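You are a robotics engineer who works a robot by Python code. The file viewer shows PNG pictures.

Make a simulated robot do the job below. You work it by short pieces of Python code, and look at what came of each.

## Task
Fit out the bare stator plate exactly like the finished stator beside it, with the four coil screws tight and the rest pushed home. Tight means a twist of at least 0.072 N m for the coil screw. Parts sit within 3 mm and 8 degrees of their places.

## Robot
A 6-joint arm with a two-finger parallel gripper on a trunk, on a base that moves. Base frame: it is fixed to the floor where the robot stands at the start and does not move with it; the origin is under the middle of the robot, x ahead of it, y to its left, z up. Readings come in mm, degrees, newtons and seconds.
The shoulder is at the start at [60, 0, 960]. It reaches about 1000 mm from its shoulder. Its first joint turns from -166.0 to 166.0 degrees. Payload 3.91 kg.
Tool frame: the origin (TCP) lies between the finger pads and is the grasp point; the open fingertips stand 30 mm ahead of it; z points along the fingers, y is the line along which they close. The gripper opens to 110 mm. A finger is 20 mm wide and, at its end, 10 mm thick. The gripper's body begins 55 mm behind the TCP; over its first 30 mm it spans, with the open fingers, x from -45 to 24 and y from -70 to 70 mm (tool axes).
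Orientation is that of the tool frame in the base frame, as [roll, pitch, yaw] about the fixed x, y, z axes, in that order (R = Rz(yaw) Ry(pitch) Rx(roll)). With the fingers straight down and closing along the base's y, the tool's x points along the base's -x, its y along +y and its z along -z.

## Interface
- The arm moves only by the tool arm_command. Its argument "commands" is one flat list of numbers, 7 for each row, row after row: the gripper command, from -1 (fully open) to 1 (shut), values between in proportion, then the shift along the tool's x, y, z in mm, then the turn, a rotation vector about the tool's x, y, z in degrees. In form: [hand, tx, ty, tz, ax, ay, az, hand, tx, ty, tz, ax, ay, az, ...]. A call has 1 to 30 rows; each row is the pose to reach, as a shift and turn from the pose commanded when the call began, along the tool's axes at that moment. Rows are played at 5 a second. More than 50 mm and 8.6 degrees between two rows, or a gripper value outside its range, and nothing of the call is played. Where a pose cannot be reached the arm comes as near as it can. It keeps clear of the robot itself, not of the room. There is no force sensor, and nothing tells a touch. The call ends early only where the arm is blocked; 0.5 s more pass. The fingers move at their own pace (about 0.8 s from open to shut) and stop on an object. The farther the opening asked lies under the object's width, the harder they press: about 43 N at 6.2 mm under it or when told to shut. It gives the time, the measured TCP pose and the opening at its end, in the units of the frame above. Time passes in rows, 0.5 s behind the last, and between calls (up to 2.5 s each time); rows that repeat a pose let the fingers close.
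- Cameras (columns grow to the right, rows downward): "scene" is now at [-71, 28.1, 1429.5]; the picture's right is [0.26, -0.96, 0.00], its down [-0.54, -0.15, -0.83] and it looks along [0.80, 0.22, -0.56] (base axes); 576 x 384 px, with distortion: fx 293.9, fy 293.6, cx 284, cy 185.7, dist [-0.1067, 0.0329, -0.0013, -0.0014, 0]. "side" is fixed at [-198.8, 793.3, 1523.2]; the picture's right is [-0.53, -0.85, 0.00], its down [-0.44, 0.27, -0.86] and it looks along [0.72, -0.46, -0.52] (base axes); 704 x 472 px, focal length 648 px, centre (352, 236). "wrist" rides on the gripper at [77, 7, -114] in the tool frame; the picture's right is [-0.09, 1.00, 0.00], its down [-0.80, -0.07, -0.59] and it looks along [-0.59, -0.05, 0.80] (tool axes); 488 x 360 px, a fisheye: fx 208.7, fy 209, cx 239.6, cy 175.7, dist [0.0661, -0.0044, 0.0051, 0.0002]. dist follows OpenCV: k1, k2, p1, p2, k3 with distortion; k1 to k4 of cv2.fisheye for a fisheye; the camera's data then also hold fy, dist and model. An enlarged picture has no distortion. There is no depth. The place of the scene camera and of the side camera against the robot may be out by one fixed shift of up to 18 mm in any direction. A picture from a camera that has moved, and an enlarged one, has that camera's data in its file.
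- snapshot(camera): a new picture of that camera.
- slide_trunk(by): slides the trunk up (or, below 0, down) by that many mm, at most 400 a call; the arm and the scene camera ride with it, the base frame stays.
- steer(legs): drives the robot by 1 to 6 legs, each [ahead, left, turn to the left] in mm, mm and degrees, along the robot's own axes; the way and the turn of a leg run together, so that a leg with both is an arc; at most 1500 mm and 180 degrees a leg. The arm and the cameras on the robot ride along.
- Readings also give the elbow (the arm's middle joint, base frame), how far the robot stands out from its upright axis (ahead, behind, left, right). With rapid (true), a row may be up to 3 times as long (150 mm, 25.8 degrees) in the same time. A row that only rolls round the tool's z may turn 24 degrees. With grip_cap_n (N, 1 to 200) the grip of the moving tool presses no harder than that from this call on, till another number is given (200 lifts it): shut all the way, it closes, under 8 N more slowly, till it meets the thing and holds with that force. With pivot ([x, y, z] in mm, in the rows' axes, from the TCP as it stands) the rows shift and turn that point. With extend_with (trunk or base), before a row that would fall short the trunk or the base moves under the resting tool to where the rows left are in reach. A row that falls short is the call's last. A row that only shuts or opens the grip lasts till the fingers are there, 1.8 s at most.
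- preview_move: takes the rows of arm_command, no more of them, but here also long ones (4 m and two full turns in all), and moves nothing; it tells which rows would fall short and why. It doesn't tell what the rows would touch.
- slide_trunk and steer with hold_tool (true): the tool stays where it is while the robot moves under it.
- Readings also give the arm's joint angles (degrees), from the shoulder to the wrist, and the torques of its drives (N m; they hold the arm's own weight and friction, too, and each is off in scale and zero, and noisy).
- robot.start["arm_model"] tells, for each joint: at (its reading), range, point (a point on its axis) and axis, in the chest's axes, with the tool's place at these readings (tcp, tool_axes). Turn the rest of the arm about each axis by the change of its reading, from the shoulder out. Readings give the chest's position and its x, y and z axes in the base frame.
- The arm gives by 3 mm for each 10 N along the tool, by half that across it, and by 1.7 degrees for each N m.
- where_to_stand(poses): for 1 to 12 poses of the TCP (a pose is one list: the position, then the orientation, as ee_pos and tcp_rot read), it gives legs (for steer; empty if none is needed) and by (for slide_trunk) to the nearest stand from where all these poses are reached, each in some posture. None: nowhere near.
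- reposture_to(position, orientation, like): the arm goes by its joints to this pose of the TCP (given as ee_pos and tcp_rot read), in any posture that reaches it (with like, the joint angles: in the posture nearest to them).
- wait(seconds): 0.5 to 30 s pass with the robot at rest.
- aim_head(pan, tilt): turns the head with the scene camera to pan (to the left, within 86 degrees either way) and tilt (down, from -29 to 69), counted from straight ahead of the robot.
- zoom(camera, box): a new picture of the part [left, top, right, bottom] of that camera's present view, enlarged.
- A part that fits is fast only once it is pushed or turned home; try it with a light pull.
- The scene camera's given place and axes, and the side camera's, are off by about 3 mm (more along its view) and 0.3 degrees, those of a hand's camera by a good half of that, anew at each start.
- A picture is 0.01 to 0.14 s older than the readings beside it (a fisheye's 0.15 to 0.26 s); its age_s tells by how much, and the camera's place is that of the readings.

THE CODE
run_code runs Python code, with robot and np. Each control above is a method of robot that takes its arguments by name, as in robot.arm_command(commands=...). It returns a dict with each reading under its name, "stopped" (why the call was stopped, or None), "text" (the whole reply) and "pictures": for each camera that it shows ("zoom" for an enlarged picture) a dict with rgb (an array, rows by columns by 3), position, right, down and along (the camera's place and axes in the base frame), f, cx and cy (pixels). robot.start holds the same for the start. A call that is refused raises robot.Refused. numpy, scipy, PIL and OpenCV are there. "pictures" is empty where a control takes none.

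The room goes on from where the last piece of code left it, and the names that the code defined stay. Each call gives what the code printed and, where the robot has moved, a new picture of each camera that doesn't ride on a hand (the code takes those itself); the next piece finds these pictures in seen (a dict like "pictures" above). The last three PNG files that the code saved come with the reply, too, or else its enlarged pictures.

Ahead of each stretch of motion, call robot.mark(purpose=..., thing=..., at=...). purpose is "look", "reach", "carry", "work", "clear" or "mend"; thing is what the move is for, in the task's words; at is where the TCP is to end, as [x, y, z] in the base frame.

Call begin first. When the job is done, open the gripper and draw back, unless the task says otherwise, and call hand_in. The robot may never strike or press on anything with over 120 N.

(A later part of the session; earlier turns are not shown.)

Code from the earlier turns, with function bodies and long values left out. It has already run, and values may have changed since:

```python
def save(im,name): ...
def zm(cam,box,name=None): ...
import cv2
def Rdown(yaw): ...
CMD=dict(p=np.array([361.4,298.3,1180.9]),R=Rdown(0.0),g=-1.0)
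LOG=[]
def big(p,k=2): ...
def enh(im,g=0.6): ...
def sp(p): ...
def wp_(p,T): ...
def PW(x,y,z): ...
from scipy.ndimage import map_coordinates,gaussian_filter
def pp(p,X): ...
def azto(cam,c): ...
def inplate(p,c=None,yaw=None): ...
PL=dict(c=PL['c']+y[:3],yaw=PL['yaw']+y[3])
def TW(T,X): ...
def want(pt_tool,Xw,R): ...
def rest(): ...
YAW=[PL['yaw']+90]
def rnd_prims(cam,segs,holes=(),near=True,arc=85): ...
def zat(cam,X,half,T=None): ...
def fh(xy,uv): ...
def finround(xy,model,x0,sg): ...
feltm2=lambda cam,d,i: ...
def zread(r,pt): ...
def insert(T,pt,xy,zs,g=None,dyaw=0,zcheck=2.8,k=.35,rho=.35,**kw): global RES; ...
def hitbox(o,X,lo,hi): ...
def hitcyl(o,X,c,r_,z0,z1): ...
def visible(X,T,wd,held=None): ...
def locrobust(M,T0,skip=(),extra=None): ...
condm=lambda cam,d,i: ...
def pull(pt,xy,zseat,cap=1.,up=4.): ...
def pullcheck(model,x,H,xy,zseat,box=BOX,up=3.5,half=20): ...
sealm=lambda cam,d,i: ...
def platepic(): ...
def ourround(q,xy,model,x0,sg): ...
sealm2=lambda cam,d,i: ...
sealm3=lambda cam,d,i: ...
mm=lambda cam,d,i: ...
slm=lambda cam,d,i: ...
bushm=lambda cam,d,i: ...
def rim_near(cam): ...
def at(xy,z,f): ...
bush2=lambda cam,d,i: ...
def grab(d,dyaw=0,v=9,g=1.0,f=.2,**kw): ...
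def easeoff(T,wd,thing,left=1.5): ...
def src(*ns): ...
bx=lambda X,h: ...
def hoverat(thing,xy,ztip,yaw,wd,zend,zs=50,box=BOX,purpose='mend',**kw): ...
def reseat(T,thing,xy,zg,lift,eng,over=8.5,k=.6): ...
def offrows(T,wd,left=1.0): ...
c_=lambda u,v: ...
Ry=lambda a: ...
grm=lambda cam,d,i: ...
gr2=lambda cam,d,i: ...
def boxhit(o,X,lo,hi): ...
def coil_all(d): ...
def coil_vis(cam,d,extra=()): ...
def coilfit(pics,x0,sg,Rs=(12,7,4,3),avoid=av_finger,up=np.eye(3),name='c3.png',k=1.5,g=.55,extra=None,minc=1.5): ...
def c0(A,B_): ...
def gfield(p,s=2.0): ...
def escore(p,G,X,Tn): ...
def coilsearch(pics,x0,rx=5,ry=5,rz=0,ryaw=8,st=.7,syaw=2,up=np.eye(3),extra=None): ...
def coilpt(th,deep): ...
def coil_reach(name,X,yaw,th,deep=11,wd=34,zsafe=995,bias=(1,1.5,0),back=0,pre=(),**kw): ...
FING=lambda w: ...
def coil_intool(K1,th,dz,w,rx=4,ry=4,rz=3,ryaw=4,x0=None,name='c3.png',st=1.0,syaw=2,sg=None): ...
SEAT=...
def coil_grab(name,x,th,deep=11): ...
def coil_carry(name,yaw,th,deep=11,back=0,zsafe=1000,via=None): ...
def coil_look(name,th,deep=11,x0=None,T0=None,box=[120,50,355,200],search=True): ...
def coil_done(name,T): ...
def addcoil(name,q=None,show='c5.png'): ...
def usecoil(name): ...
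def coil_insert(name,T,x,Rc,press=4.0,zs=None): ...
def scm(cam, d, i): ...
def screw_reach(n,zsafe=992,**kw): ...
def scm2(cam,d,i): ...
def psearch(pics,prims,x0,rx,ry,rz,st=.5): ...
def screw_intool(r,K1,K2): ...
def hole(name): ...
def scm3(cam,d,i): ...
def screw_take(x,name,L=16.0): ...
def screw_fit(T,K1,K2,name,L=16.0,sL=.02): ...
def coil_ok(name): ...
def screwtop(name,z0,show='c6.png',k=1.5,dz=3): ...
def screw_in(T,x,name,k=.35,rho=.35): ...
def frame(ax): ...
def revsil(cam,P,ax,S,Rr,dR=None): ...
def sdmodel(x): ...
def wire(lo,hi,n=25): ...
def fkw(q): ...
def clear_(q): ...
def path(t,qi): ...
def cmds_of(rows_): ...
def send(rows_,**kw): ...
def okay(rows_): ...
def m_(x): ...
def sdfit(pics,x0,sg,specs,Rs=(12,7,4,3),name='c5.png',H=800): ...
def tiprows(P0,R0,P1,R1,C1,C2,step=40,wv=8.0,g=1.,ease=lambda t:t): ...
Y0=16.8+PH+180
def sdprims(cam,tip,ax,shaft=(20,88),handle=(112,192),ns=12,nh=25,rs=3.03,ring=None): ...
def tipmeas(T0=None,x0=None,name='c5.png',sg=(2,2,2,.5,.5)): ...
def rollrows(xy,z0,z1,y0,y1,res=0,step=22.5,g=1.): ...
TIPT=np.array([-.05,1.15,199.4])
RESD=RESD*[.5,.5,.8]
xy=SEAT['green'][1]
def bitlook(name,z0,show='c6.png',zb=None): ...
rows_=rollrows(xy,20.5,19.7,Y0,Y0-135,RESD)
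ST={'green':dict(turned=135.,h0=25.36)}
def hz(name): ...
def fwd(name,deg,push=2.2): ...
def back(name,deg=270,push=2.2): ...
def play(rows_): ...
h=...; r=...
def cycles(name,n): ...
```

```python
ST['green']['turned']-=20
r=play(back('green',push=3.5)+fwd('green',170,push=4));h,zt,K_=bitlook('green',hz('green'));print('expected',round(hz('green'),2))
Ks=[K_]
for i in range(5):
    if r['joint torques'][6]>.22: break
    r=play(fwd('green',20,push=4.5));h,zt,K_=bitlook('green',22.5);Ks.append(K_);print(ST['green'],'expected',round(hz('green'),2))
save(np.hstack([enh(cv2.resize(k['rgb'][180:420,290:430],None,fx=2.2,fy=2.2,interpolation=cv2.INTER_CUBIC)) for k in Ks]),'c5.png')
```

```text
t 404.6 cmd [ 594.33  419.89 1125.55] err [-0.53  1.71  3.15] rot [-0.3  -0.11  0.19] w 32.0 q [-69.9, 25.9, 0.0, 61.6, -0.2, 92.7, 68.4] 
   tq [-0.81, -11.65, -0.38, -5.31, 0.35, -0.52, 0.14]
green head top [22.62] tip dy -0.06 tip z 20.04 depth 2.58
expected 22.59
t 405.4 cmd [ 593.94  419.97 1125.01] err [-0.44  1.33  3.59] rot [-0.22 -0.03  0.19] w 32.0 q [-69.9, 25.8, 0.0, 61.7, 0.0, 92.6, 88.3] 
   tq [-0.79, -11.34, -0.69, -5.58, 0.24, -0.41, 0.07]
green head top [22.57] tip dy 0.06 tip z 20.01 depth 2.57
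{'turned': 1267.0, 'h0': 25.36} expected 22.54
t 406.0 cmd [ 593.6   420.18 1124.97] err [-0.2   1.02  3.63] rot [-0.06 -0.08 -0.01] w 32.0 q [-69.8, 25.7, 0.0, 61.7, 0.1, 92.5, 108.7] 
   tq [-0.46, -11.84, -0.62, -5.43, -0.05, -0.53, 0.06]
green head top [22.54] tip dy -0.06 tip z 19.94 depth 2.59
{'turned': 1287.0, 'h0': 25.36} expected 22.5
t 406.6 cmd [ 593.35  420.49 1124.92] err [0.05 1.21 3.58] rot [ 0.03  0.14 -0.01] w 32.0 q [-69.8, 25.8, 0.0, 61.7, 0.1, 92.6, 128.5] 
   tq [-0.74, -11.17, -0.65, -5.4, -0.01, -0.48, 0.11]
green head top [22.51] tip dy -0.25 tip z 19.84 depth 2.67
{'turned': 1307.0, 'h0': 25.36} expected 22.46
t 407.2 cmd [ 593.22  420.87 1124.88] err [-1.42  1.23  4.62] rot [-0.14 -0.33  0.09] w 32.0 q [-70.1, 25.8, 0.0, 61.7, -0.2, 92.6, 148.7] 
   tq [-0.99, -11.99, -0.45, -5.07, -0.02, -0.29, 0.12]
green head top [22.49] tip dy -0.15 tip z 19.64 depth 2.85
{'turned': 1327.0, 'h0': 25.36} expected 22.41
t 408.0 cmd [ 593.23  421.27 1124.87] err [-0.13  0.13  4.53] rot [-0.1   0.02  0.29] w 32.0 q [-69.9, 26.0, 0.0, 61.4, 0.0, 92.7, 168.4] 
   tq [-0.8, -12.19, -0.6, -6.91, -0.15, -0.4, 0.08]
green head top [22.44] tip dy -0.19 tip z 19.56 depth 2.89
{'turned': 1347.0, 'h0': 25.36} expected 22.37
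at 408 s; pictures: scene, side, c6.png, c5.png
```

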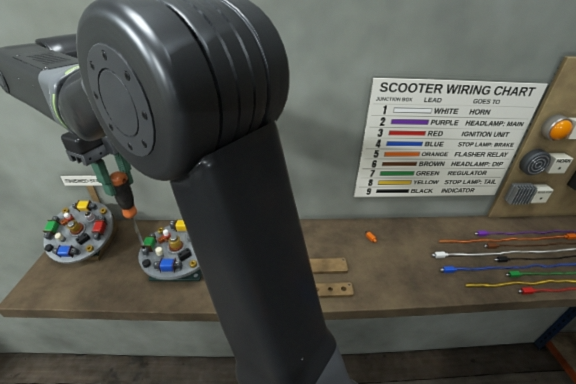

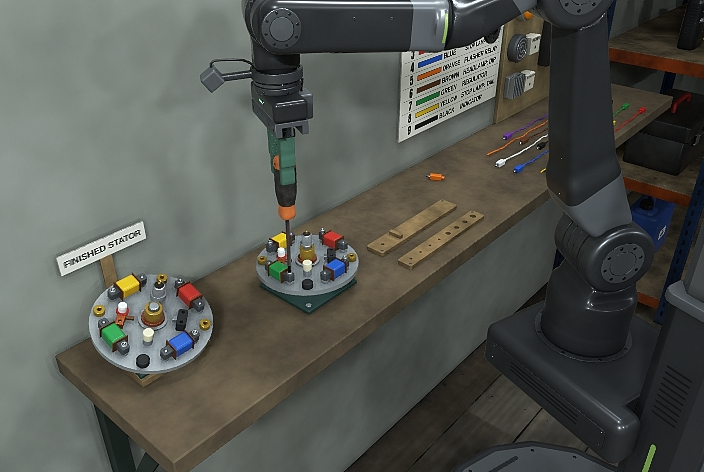

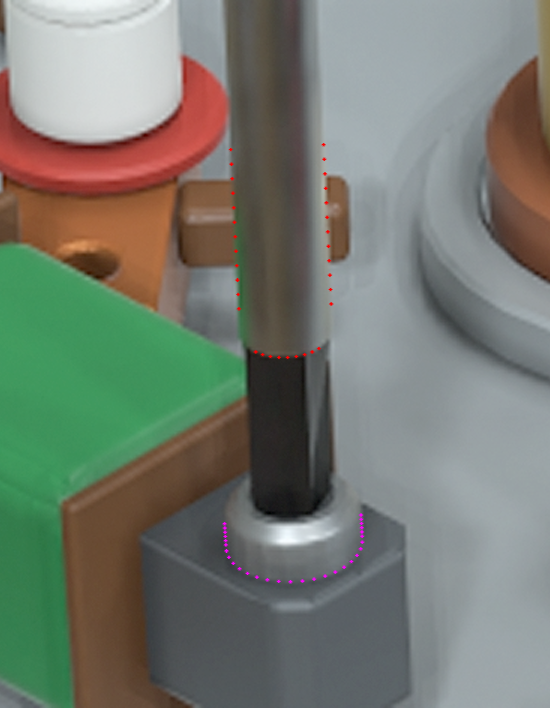

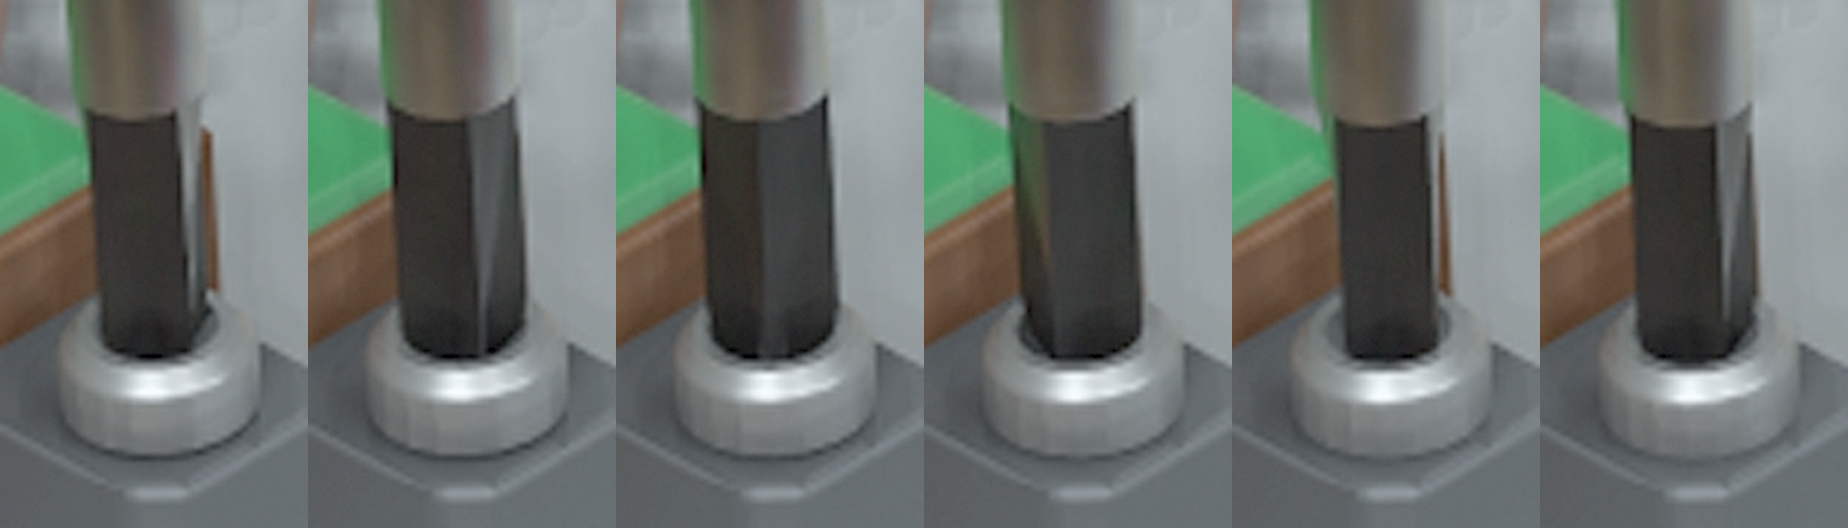

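```python
ST['green']['h0']+=.06
r=play(back('green',180,push=4.5)+fwd('green',15,push=5));h,zt,K_=bitlook('green',22.4);Ks=[K_];TQ=[r['joint torques'][6]]
for i in range(7):
    if r['joint torques'][6]>.21 or h-zt<2.2: break
    r=play(fwd('green',15,push=5));h,zt,K_=bitlook('green',22.4);Ks.append(K_);TQ.append(r['joint torques'][6]);print(ST['green'],'expected',round(hz('green'),2))
print(TQ)
save(np.hstack([enh(cv2.resize(k['rgb'][180:420,290:430],None,fx=1.7,fy=1.7,interpolation=cv2.INTER_CUBIC)) for k in Ks]),'c5.png')
```

```text
t 411.1 cmd [ 595.39  420.53 1124.37] err [0.21 0.17 8.03] rot [ 0.31 -0.03  0.29] w 32.0 q [-69.6, 25.8, 0.0, 61.3, 0.1, 92.6, 3.1] 
   tq [-0.18, -8.64, -0.64, -2.85, 0.09, -0.31, 0.11]
green head top [22.39] tip dy -1.96 tip z 20.86 depth 1.53
[0.11]
at 411 s; pictures: scene, side, c6.png, c5.png
```

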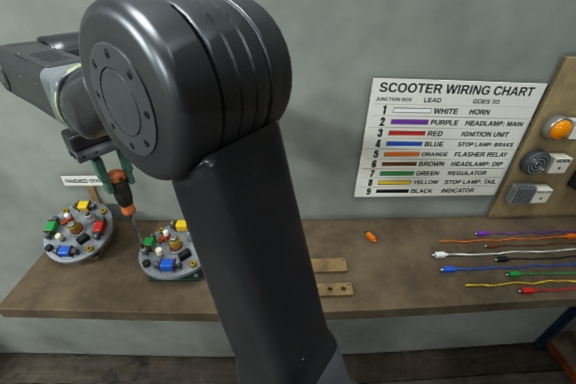

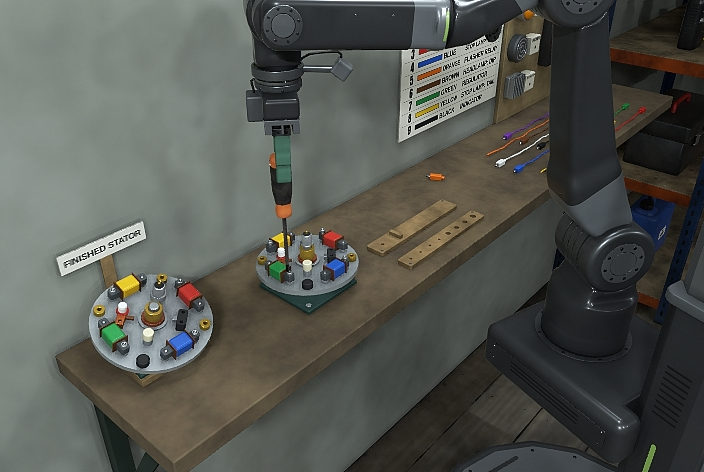

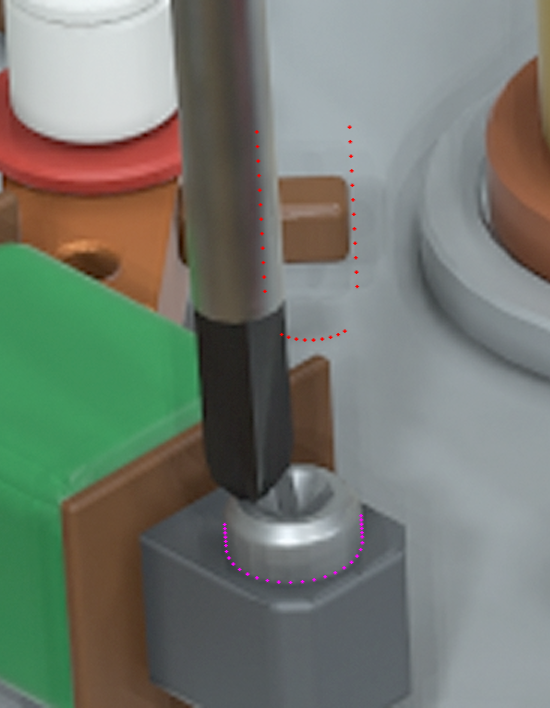

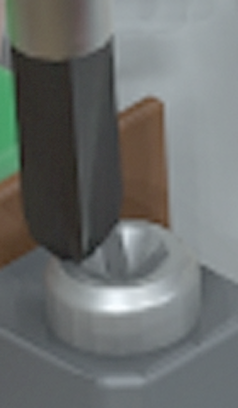

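```python
robot.mark(purpose='mend',thing='coil screw',at=list(CMD['p']+[0,0,11]))
r=send([(1.,CMD['p']+[0,0,z],CMD['R']) for z in (5,9,11)]);r=rest()
T,xd2,tipP=tipmeas(sg=(3,3,2,1,1));print(tipP[:2]-SEAT['green'][1]);print('res',TW(T,xd2[:3])-(CMD['p']+CMD['R']@xd2[:3]))
```

```text
t 412.1 cmd [ 595.39  420.53 1135.37] err [-0.99  0.37 -0.57] rot [-0.04 -0.09 -0.21] w 32.0 q [-69.7, 25.7, 0.0, 60.8, 0.0, 93.5, 3.6] 
loc [-0.93  1.86 -1.52] [-0.19 -0.09 -0.14] 0.58 364
driver [ -1.    -0.04 198.98   0.67   0.01] med 0.17 54 [0.03 0.04 0.03 0.03 0.06]
tip in plate [-62.46  29.78  25.53]
[0.12 1.84]
res [-0.62  1.2  -1.52]
at 413 s; pictures: scene, side, c4.png, c5.png
```

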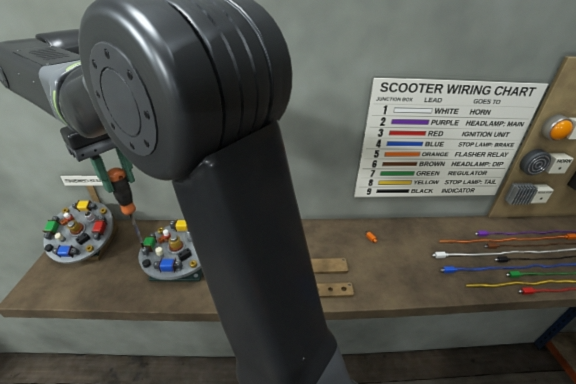

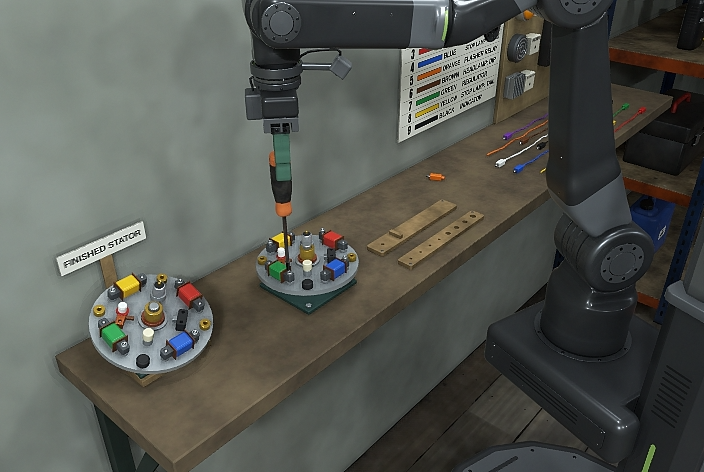

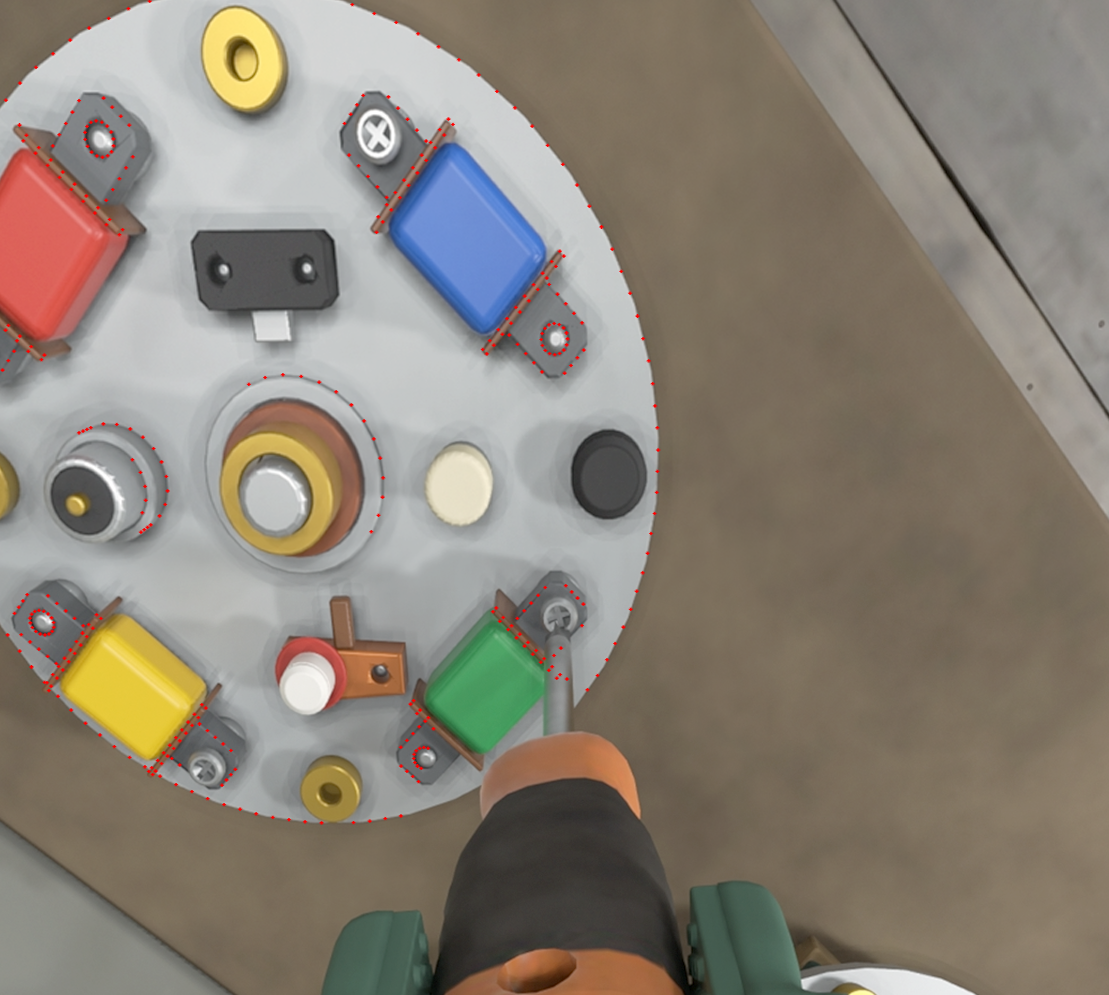

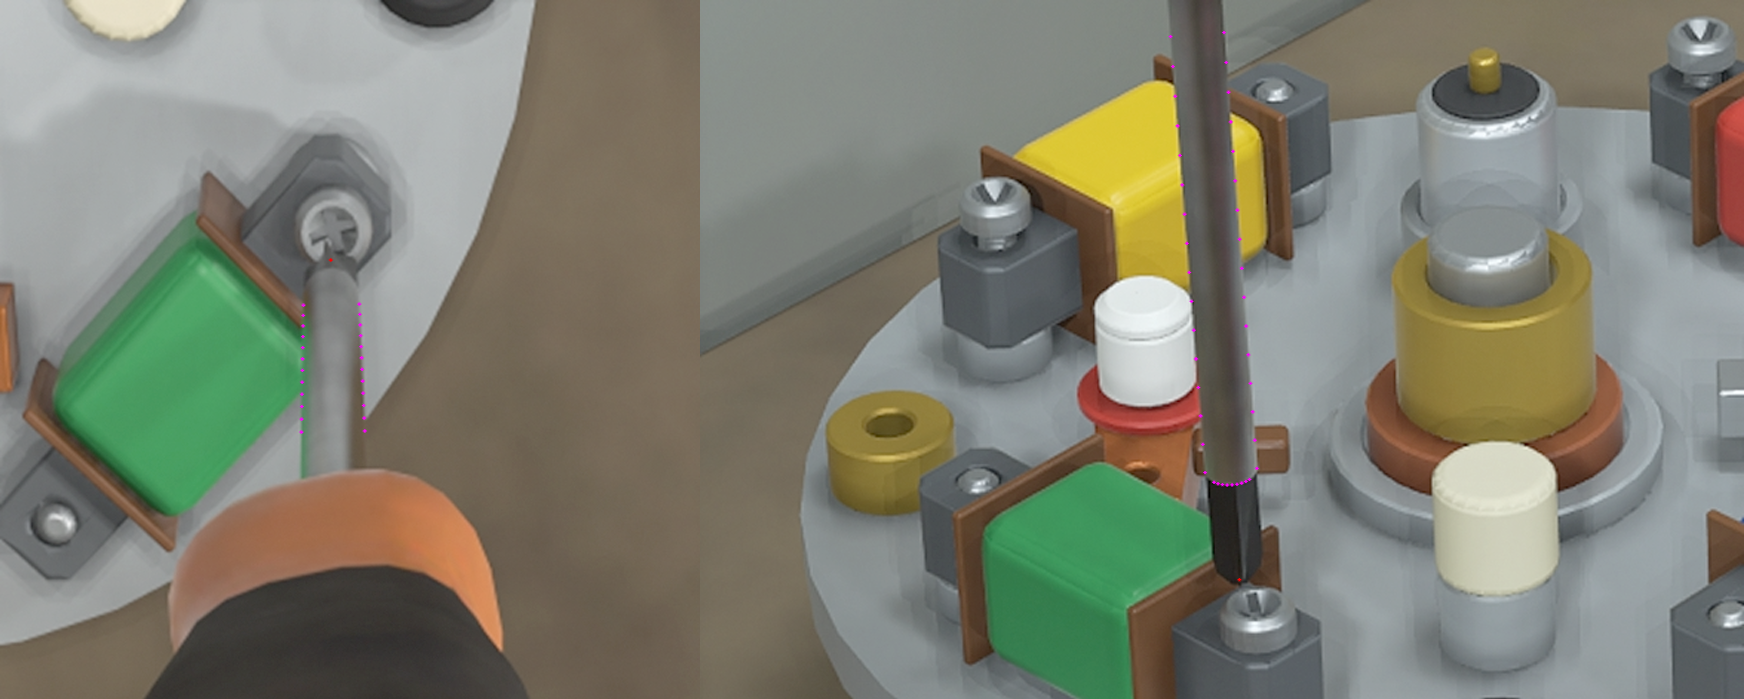

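```python
def rectify(q,c,z,half=6,n=300):
    g=np.linspace(-half,half,n);Xg,Yg=np.meshgrid(c[0]+g,c[1]-g);uv=pp(q,np.stack([Xg,Yg,0*Xg+z],-1))
    return cv2.remap(q['rgb'],(uv[...,0]-.5).astype(np.float32),(uv[...,1]-.5).astype(np.float32),cv2.INTER_CUBIC)
def cross(T,name,h):
    c=np.array(SEAT[name][1]);q=inplate(wp_(zat('wrist',PW(*c,h),10,T),T));im=rectify(q,c,h-.9)
    g=im.astype(float).mean(2);a=np.radians(np.arange(0,360,3.));rs=np.linspace(1.5,2.3,5)*25
    pr=np.mean([map_coordinates(g,[150-r_*np.sin(a),150+r_*np.cos(a)],order=1) for r_ in rs],0)
    ph=np.degrees(np.angle(-(pr*np.exp(4j*a)).sum()))/4%90
    im=enh(im,.7).copy()
    for k in range(4):
        t=np.radians(ph+90*k);cv2.line(im,(int(150+90*np.cos(t)),int(150-90*np.sin(t))),(int(150+145*np.cos(t)),int(150-145*np.sin(t))),(255,0,0),1)
    return ph,im
out=[cross(T,n,h) for n,h in (('green',22.4),('blue',25.4),('yellow',25.4),('red',25.4))];print([round(o[0],1) for o in out])
Kb=zat('side',TW(T,xd2[:3])+[0,0,5],7)
save(np.hstack([o[1] for o in out]),'c6.png');save(enh(big(Kb,1.5),.5),'c7.png');print(YAW[0],YAW[0]-PL['yaw'],azto(inplate(sp(Kb))['position'],SEAT['green'][1]))
```

```text
[np.float64(4.6), np.float64(6.3), np.float64(51.5), np.float64(51.6)]
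66.2110536309498 94.42015018089526 -177.13228955266828
at 413 s; pictures: c6.png, c7.png
```

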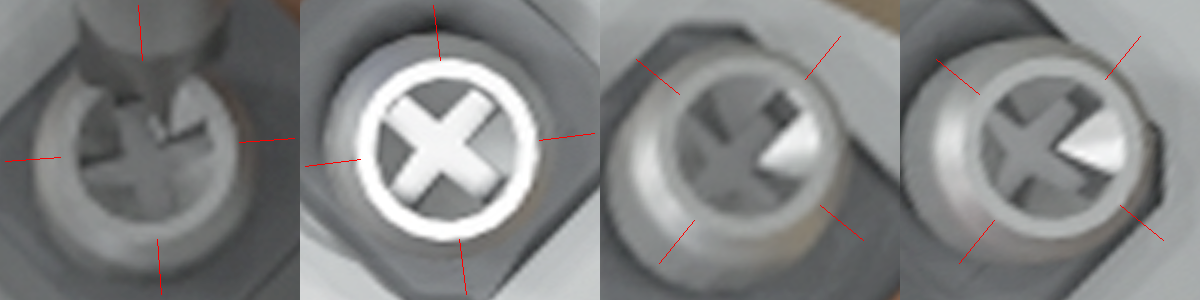

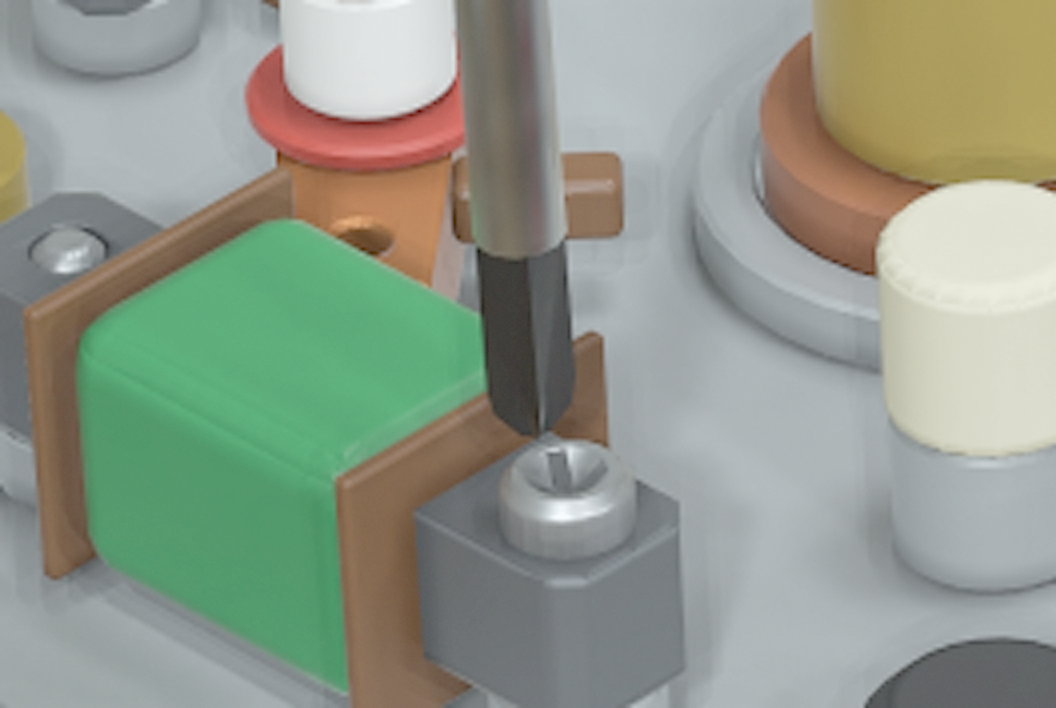

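```python
TIPT=xd2[:3].copy();xd=xd2.copy();RESD=np.array([-.45,.7,-1.45]);ST['green']=dict(turned=1362.,h0=22.39+1362/450)
def engage(name,push,z0=None):
    h=max(hz(name),22.4);R=Rdown(YAW[0]);return [(1.,want(TIPT,PW(*SEAT[name][1],z),R)-RESD,R) for z in (h+1.5,h-.5,h-2.6,h-2.9-push)]
robot.mark(purpose='work',thing='coil screw',at=list(want(TIPT,PW(*xy,19.5),CMD['R'])))
r=play(engage('green',3));h,zt,K_=bitlook('green',22.4);Ks=[K_];TQ=[r['joint torques'][6]]
for i in range(7):
    if r['joint torques'][6]>.21 or h-zt<2.2: break
    r=play(fwd('green',15,push=5));h,zt,K_=bitlook('green',22.4);Ks.append(K_);TQ.append(r['joint torques'][6]);print(ST['green'],'expected',round(hz('green'),2))
print(TQ)
save(np.hstack([enh(cv2.resize(k['rgb'][180:420,290:430],None,fx=1.7,fy=1.7,interpolation=cv2.INTER_CUBIC)) for k in Ks]),'c5.png')
```

```text
t 413.6 cmd [ 594.25  419.47 1126.27] err [-0.45  0.13  3.73] rot [-0.13 -0.05 -0.21] w 32.0 q [-69.8, 25.7, 0.0, 61.8, 0.0, 92.5, 3.7] 
   tq [-0.14, -13.67, -0.52, -6.38, -0.35, -0.24, 0.05]
green head top [22.39] tip dy 0.08 tip z 19.55 depth 2.84
Traceback (most recent call last):
  File "code194", line 8, in <module>
    r=play(fwd('green',15,push=5));h,zt,K_=bitlook('green',22.4);Ks.append(K_);TQ.append(r['joint torques'][6]);print(ST['green'],'expected',round(hz('green'),2))
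  File "code188", line 14, in play
    r=send(rows_);print('   tq',r['joint torques']);return r
  File "code180", line 11, in send
    r=robot.arm_command(commands=cmds_of(rows_),**kw)
Refused: row 1 steps farther than a row can; nothing moved
at 414 s; pictures: scene, side, c6.png
```

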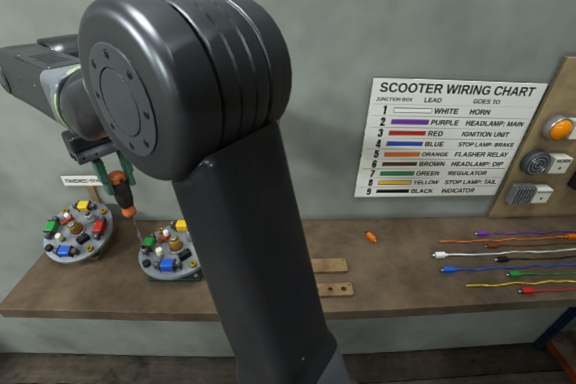

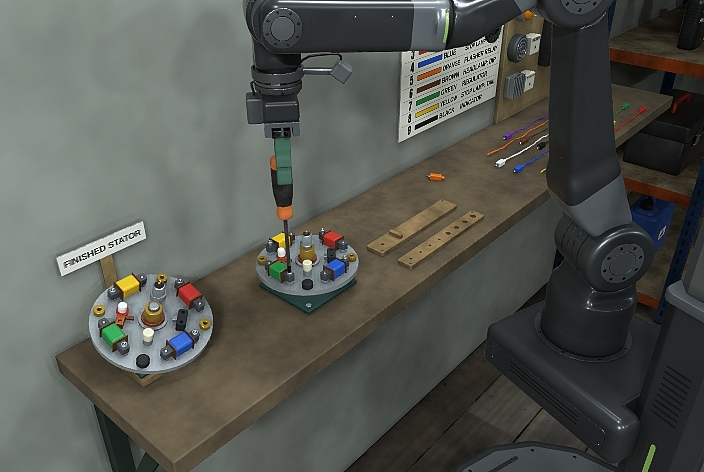

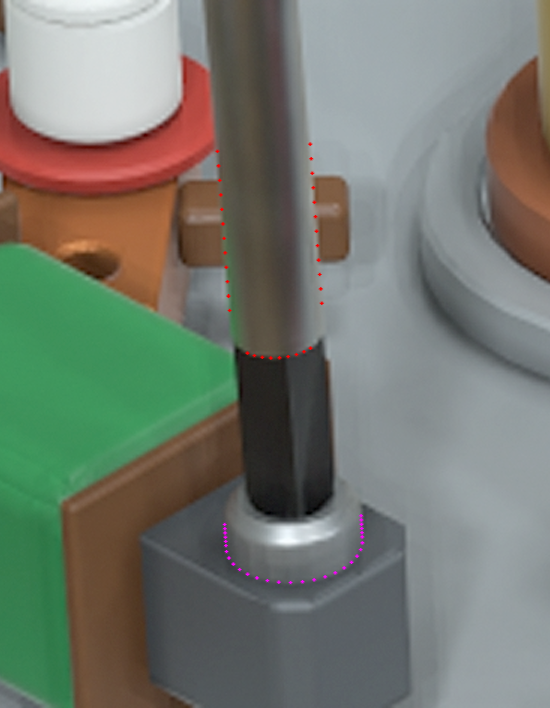

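```python
YAW[0]+=15;ST['green']['turned']-=15
def fwd(name,deg,push=2.2,step=23.5):
    z0=max(hz(name),22.4)-2.9-push;ST[name]['turned']+=deg;z1=max(hz(name),22.4)-2.9-push
    rows_=rollrows(SEAT[name][1],z0,z1,YAW[0],YAW[0]-deg,RESD,step=step);YAW[0]-=deg;return rows_
for i in range(7):
    r=play(fwd('green',15,push=5,step=8));h,zt,K_=bitlook('green',22.4);Ks.append(K_);TQ.append(r['joint torques'][6]);print(ST['green'],'expected',round(hz('green'),2))
    if r['joint torques'][6]>.21 or h-zt<2.2: break
print(TQ)
save(np.hstack([enh(cv2.resize(k['rgb'][180:420,290:430],None,fx=1.7,fy=1.7,interpolation=cv2.INTER_CUBIC)) for k in Ks]),'c5.png')
```

```text
t 414.4 cmd [ 594.03  419.61 1124.27] err [-0.03 -0.21  5.73] rot [ 0.08 -0.06  0.09] w 32.0 q [-69.7, 25.7, 0.0, 61.8, 0.0, 92.4, 18.4] 
   tq [-0.29, -11.56, -0.78, -4.92, 0.03, -0.51, 0.1]
green head top [22.35] tip dy 0.0 tip z 19.59 depth 2.76
{'turned': 1377.0, 'h0': 25.416666666666668} expected 22.36
t 415.1 cmd [ 593.86  419.81 1124.27] err [-0.26  0.19  5.63] rot [-0.08 -0.06  0.29] w 32.0 q [-69.9, 25.9, 0.0, 61.7, -0.2, 92.6, 33.3] 
   tq [-0.96, -10.32, -0.17, -5.24, 0.48, -0.43, 0.13]
green head top [22.32] tip dy 0.03 tip z 19.58 depth 2.74
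{'turned': 1392.0, 'h0': 25.416666666666668} expected 22.32
t 415.9 cmd [ 593.74  420.04 1124.27] err [-0.24 -0.24  5.63] rot [-0.19 -0.07  0.29] w 32.0 q [-69.9, 25.8, 0.0, 61.7, -0.1, 92.5, 48.4] 
   tq [-0.93, -9.88, -0.35, -5.03, 0.49, -0.34, 0.02]
green head top [22.29] tip dy 0.02 tip z 19.6 depth 2.69
{'turned': 1407.0, 'h0': 25.416666666666668} expected 22.29
t 416.7 cmd [ 593.69  420.3  1124.27] err [-0.99  0.2   5.43] rot [-0.08 -0.21 -0.01] w 32.0 q [-69.9, 25.8, 0.0, 61.8, -0.2, 92.5, 63.6] 
   tq [-1.11, -10.51, -0.43, -4.75, 0.08, -0.66, 0.06]
green head top [22.27] tip dy 0.12 tip z 19.6 depth 2.67
{'turned': 1422.0, 'h0': 25.416666666666668} expected 22.26
t 417.5 cmd [ 593.71  420.56 1124.27] err [-2.21 -0.06  4.03] rot [-0.36 -0.35  0.19] w 32.0 q [-70.2, 25.8, 0.0, 61.8, -0.4, 92.5, 78.6] 
   tq [-0.48, -11.24, -0.51, -6.08, 0.24, -0.71, 0.17]
green head top [22.25] tip dy -0.09 tip z 19.53 depth 2.72
{'turned': 1437.0, 'h0': 25.416666666666668} expected 22.22
t 418.3 cmd [ 593.79  420.8  1124.27] err [-1.99  0.1   3.93] rot [-0.3  -0.2   0.69] w 32.0 q [-70.1, 25.9, 0.0, 61.6, -0.2, 92.6, 93.1] 
   tq [-1.05, -11.27, -0.35, -6.12, 0.03, -0.49, 0.28]
green head top [22.25] tip dy 0.04 tip z 19.53 depth 2.72
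{'turned': 1452.0, 'h0': 25.416666666666668} expected 22.19
[0.05, 0.1, 0.13, 0.02, 0.06, 0.17, 0.28]
at 418 s; pictures: scene, side, c6.png, c5.png
```

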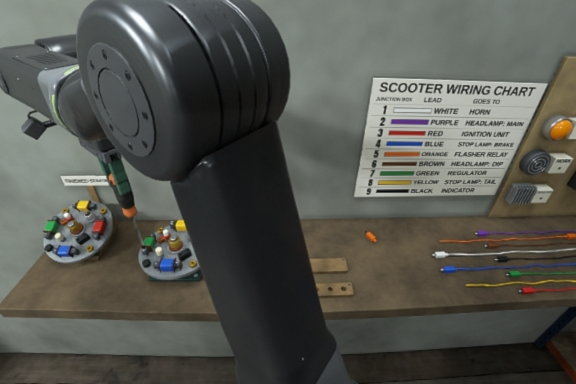

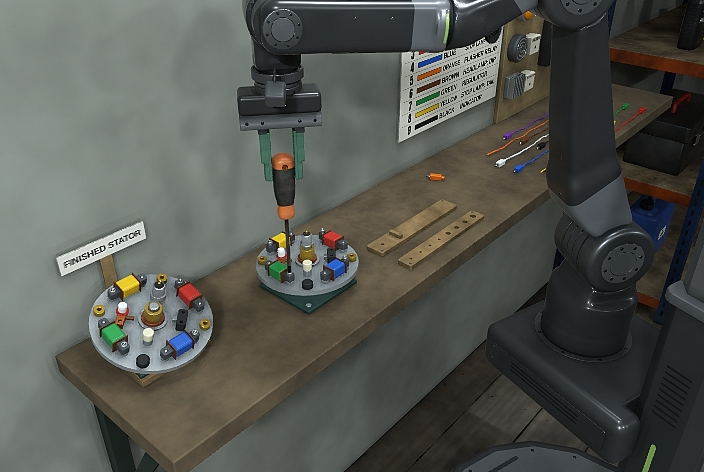

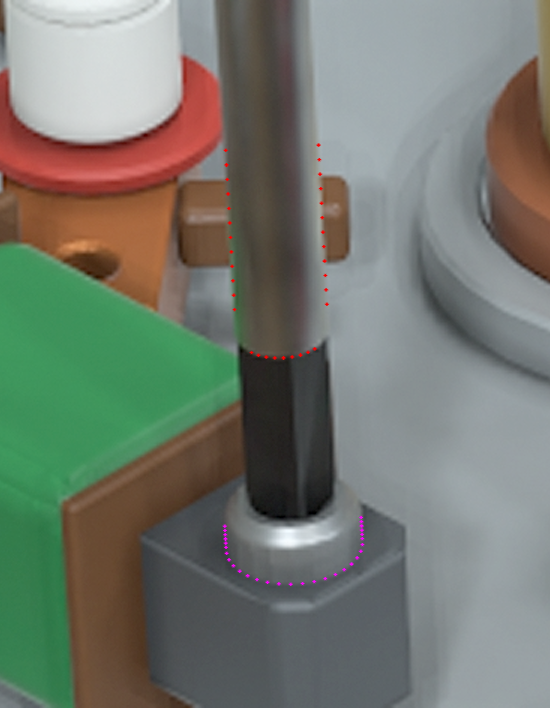

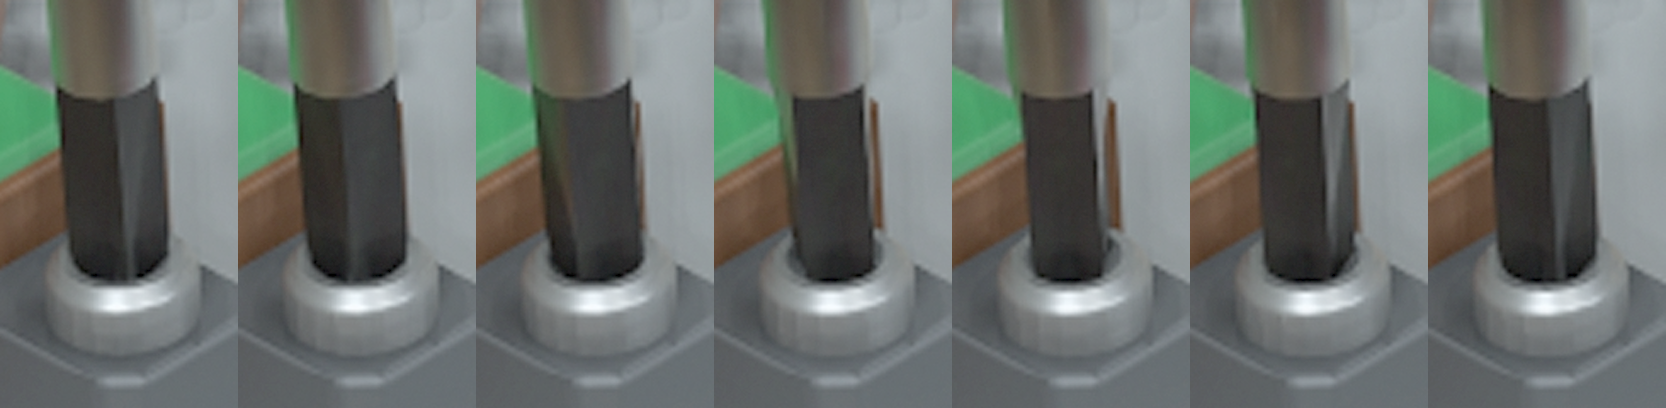

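```python
v=[robot.wait(seconds=0.5) for i in range(2)];print([a['joint torques'][6] for a in v],[a['joint angles'][6] for a in v])
free=[l['r']['joint torques'][6] for l in LOG[-90:-2] if abs(l['e'][2])<2.5];print('baseline',np.mean(free),np.std(free),len(free))
h,zt,K_=bitlook('green',22.3)
Kw=zm('wrist',[228,88,256,116]);save(enh(big(Kw,1.5)),'c5.png')
```

```text
[0.17, 0.28] [93.2, 93.2]
baseline 0.06621212121212121 0.042844509266513224 66
green head top [22.24] tip dy -0.0 tip z 19.52 depth 2.72
at 419 s; pictures: scene, side, c6.png, c5.png
```

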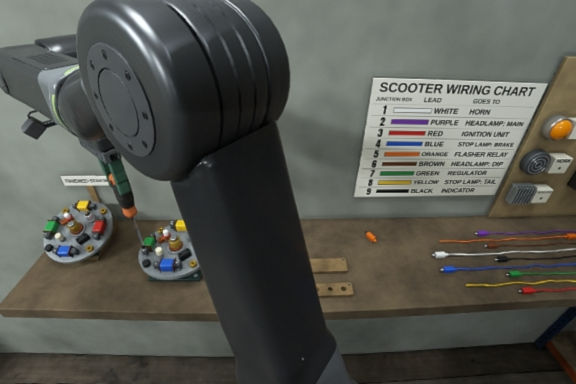

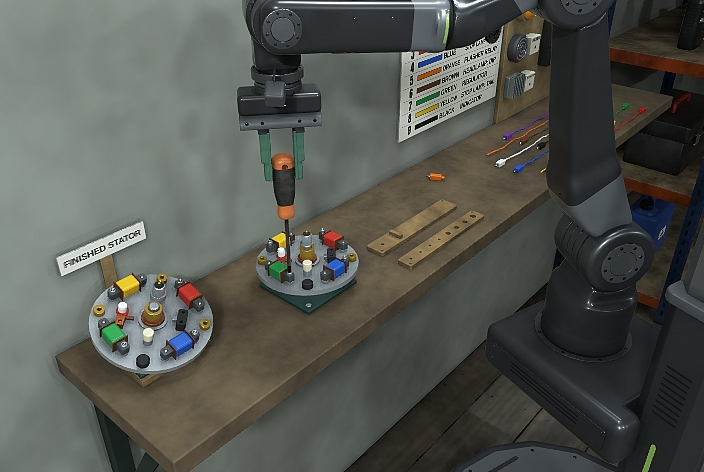

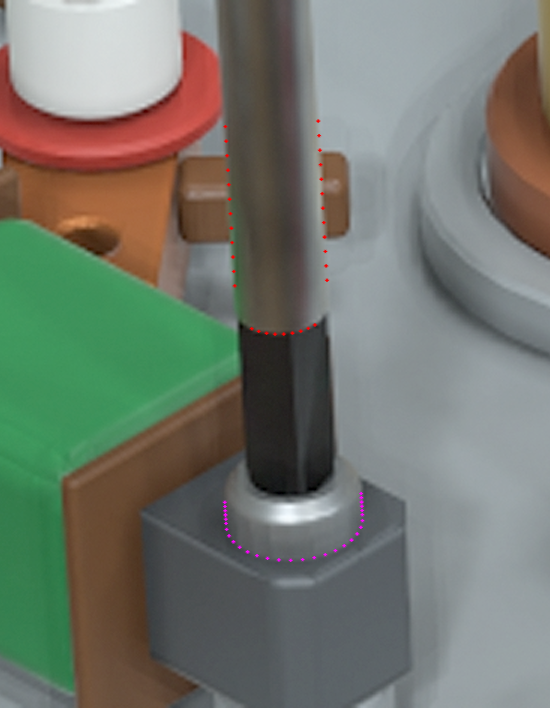

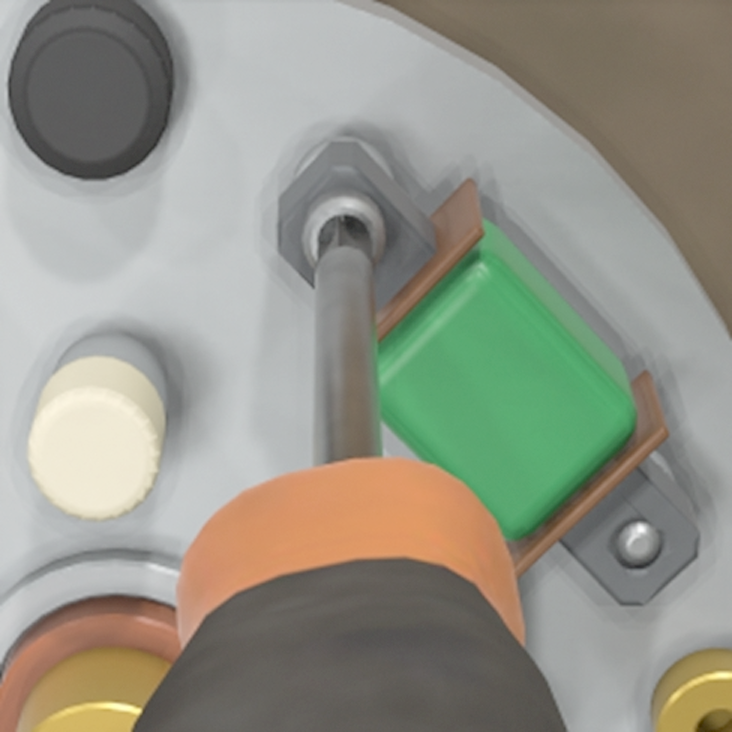

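```python
def transit(a,b,yaw,h0=22.3,zt=38,zh=29.5):
    xa,xb=np.array(SEAT[a][1]),np.array(SEAT[b][1]);y0=YAW[0];R=Rdown(y0);P=lambda xy,z,R:want(TIPT,PW(*xy,z),R)-RESD
    rows_=[(1.,P(xa,h0-1.5,R),R),(1.,P(xa,h0+5,R),R)];n=max(int(np.ceil(abs(yaw-y0)/21)),7)
    for i in range(1,n+1):
        t=i/n;s=t*t*(3-2*t);R=Rdown(y0+(yaw-y0)*(.6*t+.4*s));z=(h0+8)*(1-t)+(zh+2)*t+(zt-31)*np.sin(np.pi*t)
        rows_.append((1.,P(xa+(xb-xa)*s,z,R),R))
    rows_.append((1.,P(xb,zh,R),R))
    if not okay(rows_): raise RuntimeError('preview')
    robot.mark(purpose='carry',thing='screwdriver',at=list(rows_[-1][1]))
    r=send(rows_,rapid=True);YAW[0]=yaw;return rest()
def arrive(name):
    T,x,tipP=tipmeas(sg=(2,2,1,.7,.7));res=TW(T,x[:3])-(CMD['p']+CMD['R']@x[:3]);print('off',tipP[:2]-SEAT[name][1],'res',res)
    ph,im=cross(T,name,25.4);Kb=zat('side',TW(T,x[:3])+[0,0,2],7);save(np.hstack([cv2.resize(im,(472,472)),enh(Kb['rgb'],.5)[:,150:550]]),'c6.png');print('cross',ph,'wing',(YAW[0]-PL['yaw']+9)%90)
    return T,x,res
r=transit('green','blue',191.8)
T,xd2,res=arrive('blue')
```

```text
t 422.3 cmd [ 583.42  324.38 1139.27] err [-0.52  1.32  0.03] rot [-0.22  0.06 -0.2 ] w 32.0 q [-66.7, 13.8, 0.0, 75.3, 0.0, 91.0, -124.9] 
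loc [-0.96  2.28 -0.14] [-0.53 -0.3  -0.2 ] 0.42 347
driver [ -1.33  -0.47 199.88   0.94  -0.05] med 0.23 65 [0.06 0.03 0.03 0.08 0.05]
tip in plate [-27.86 -62.47  29.91]
off [0.08 0.12] res [ 0.09  0.42 -0.13]
cross 13.422638326325401 wing 49.00909654994547
at 423 s; pictures: scene, side, c4.png, c5.png, c6.png
```

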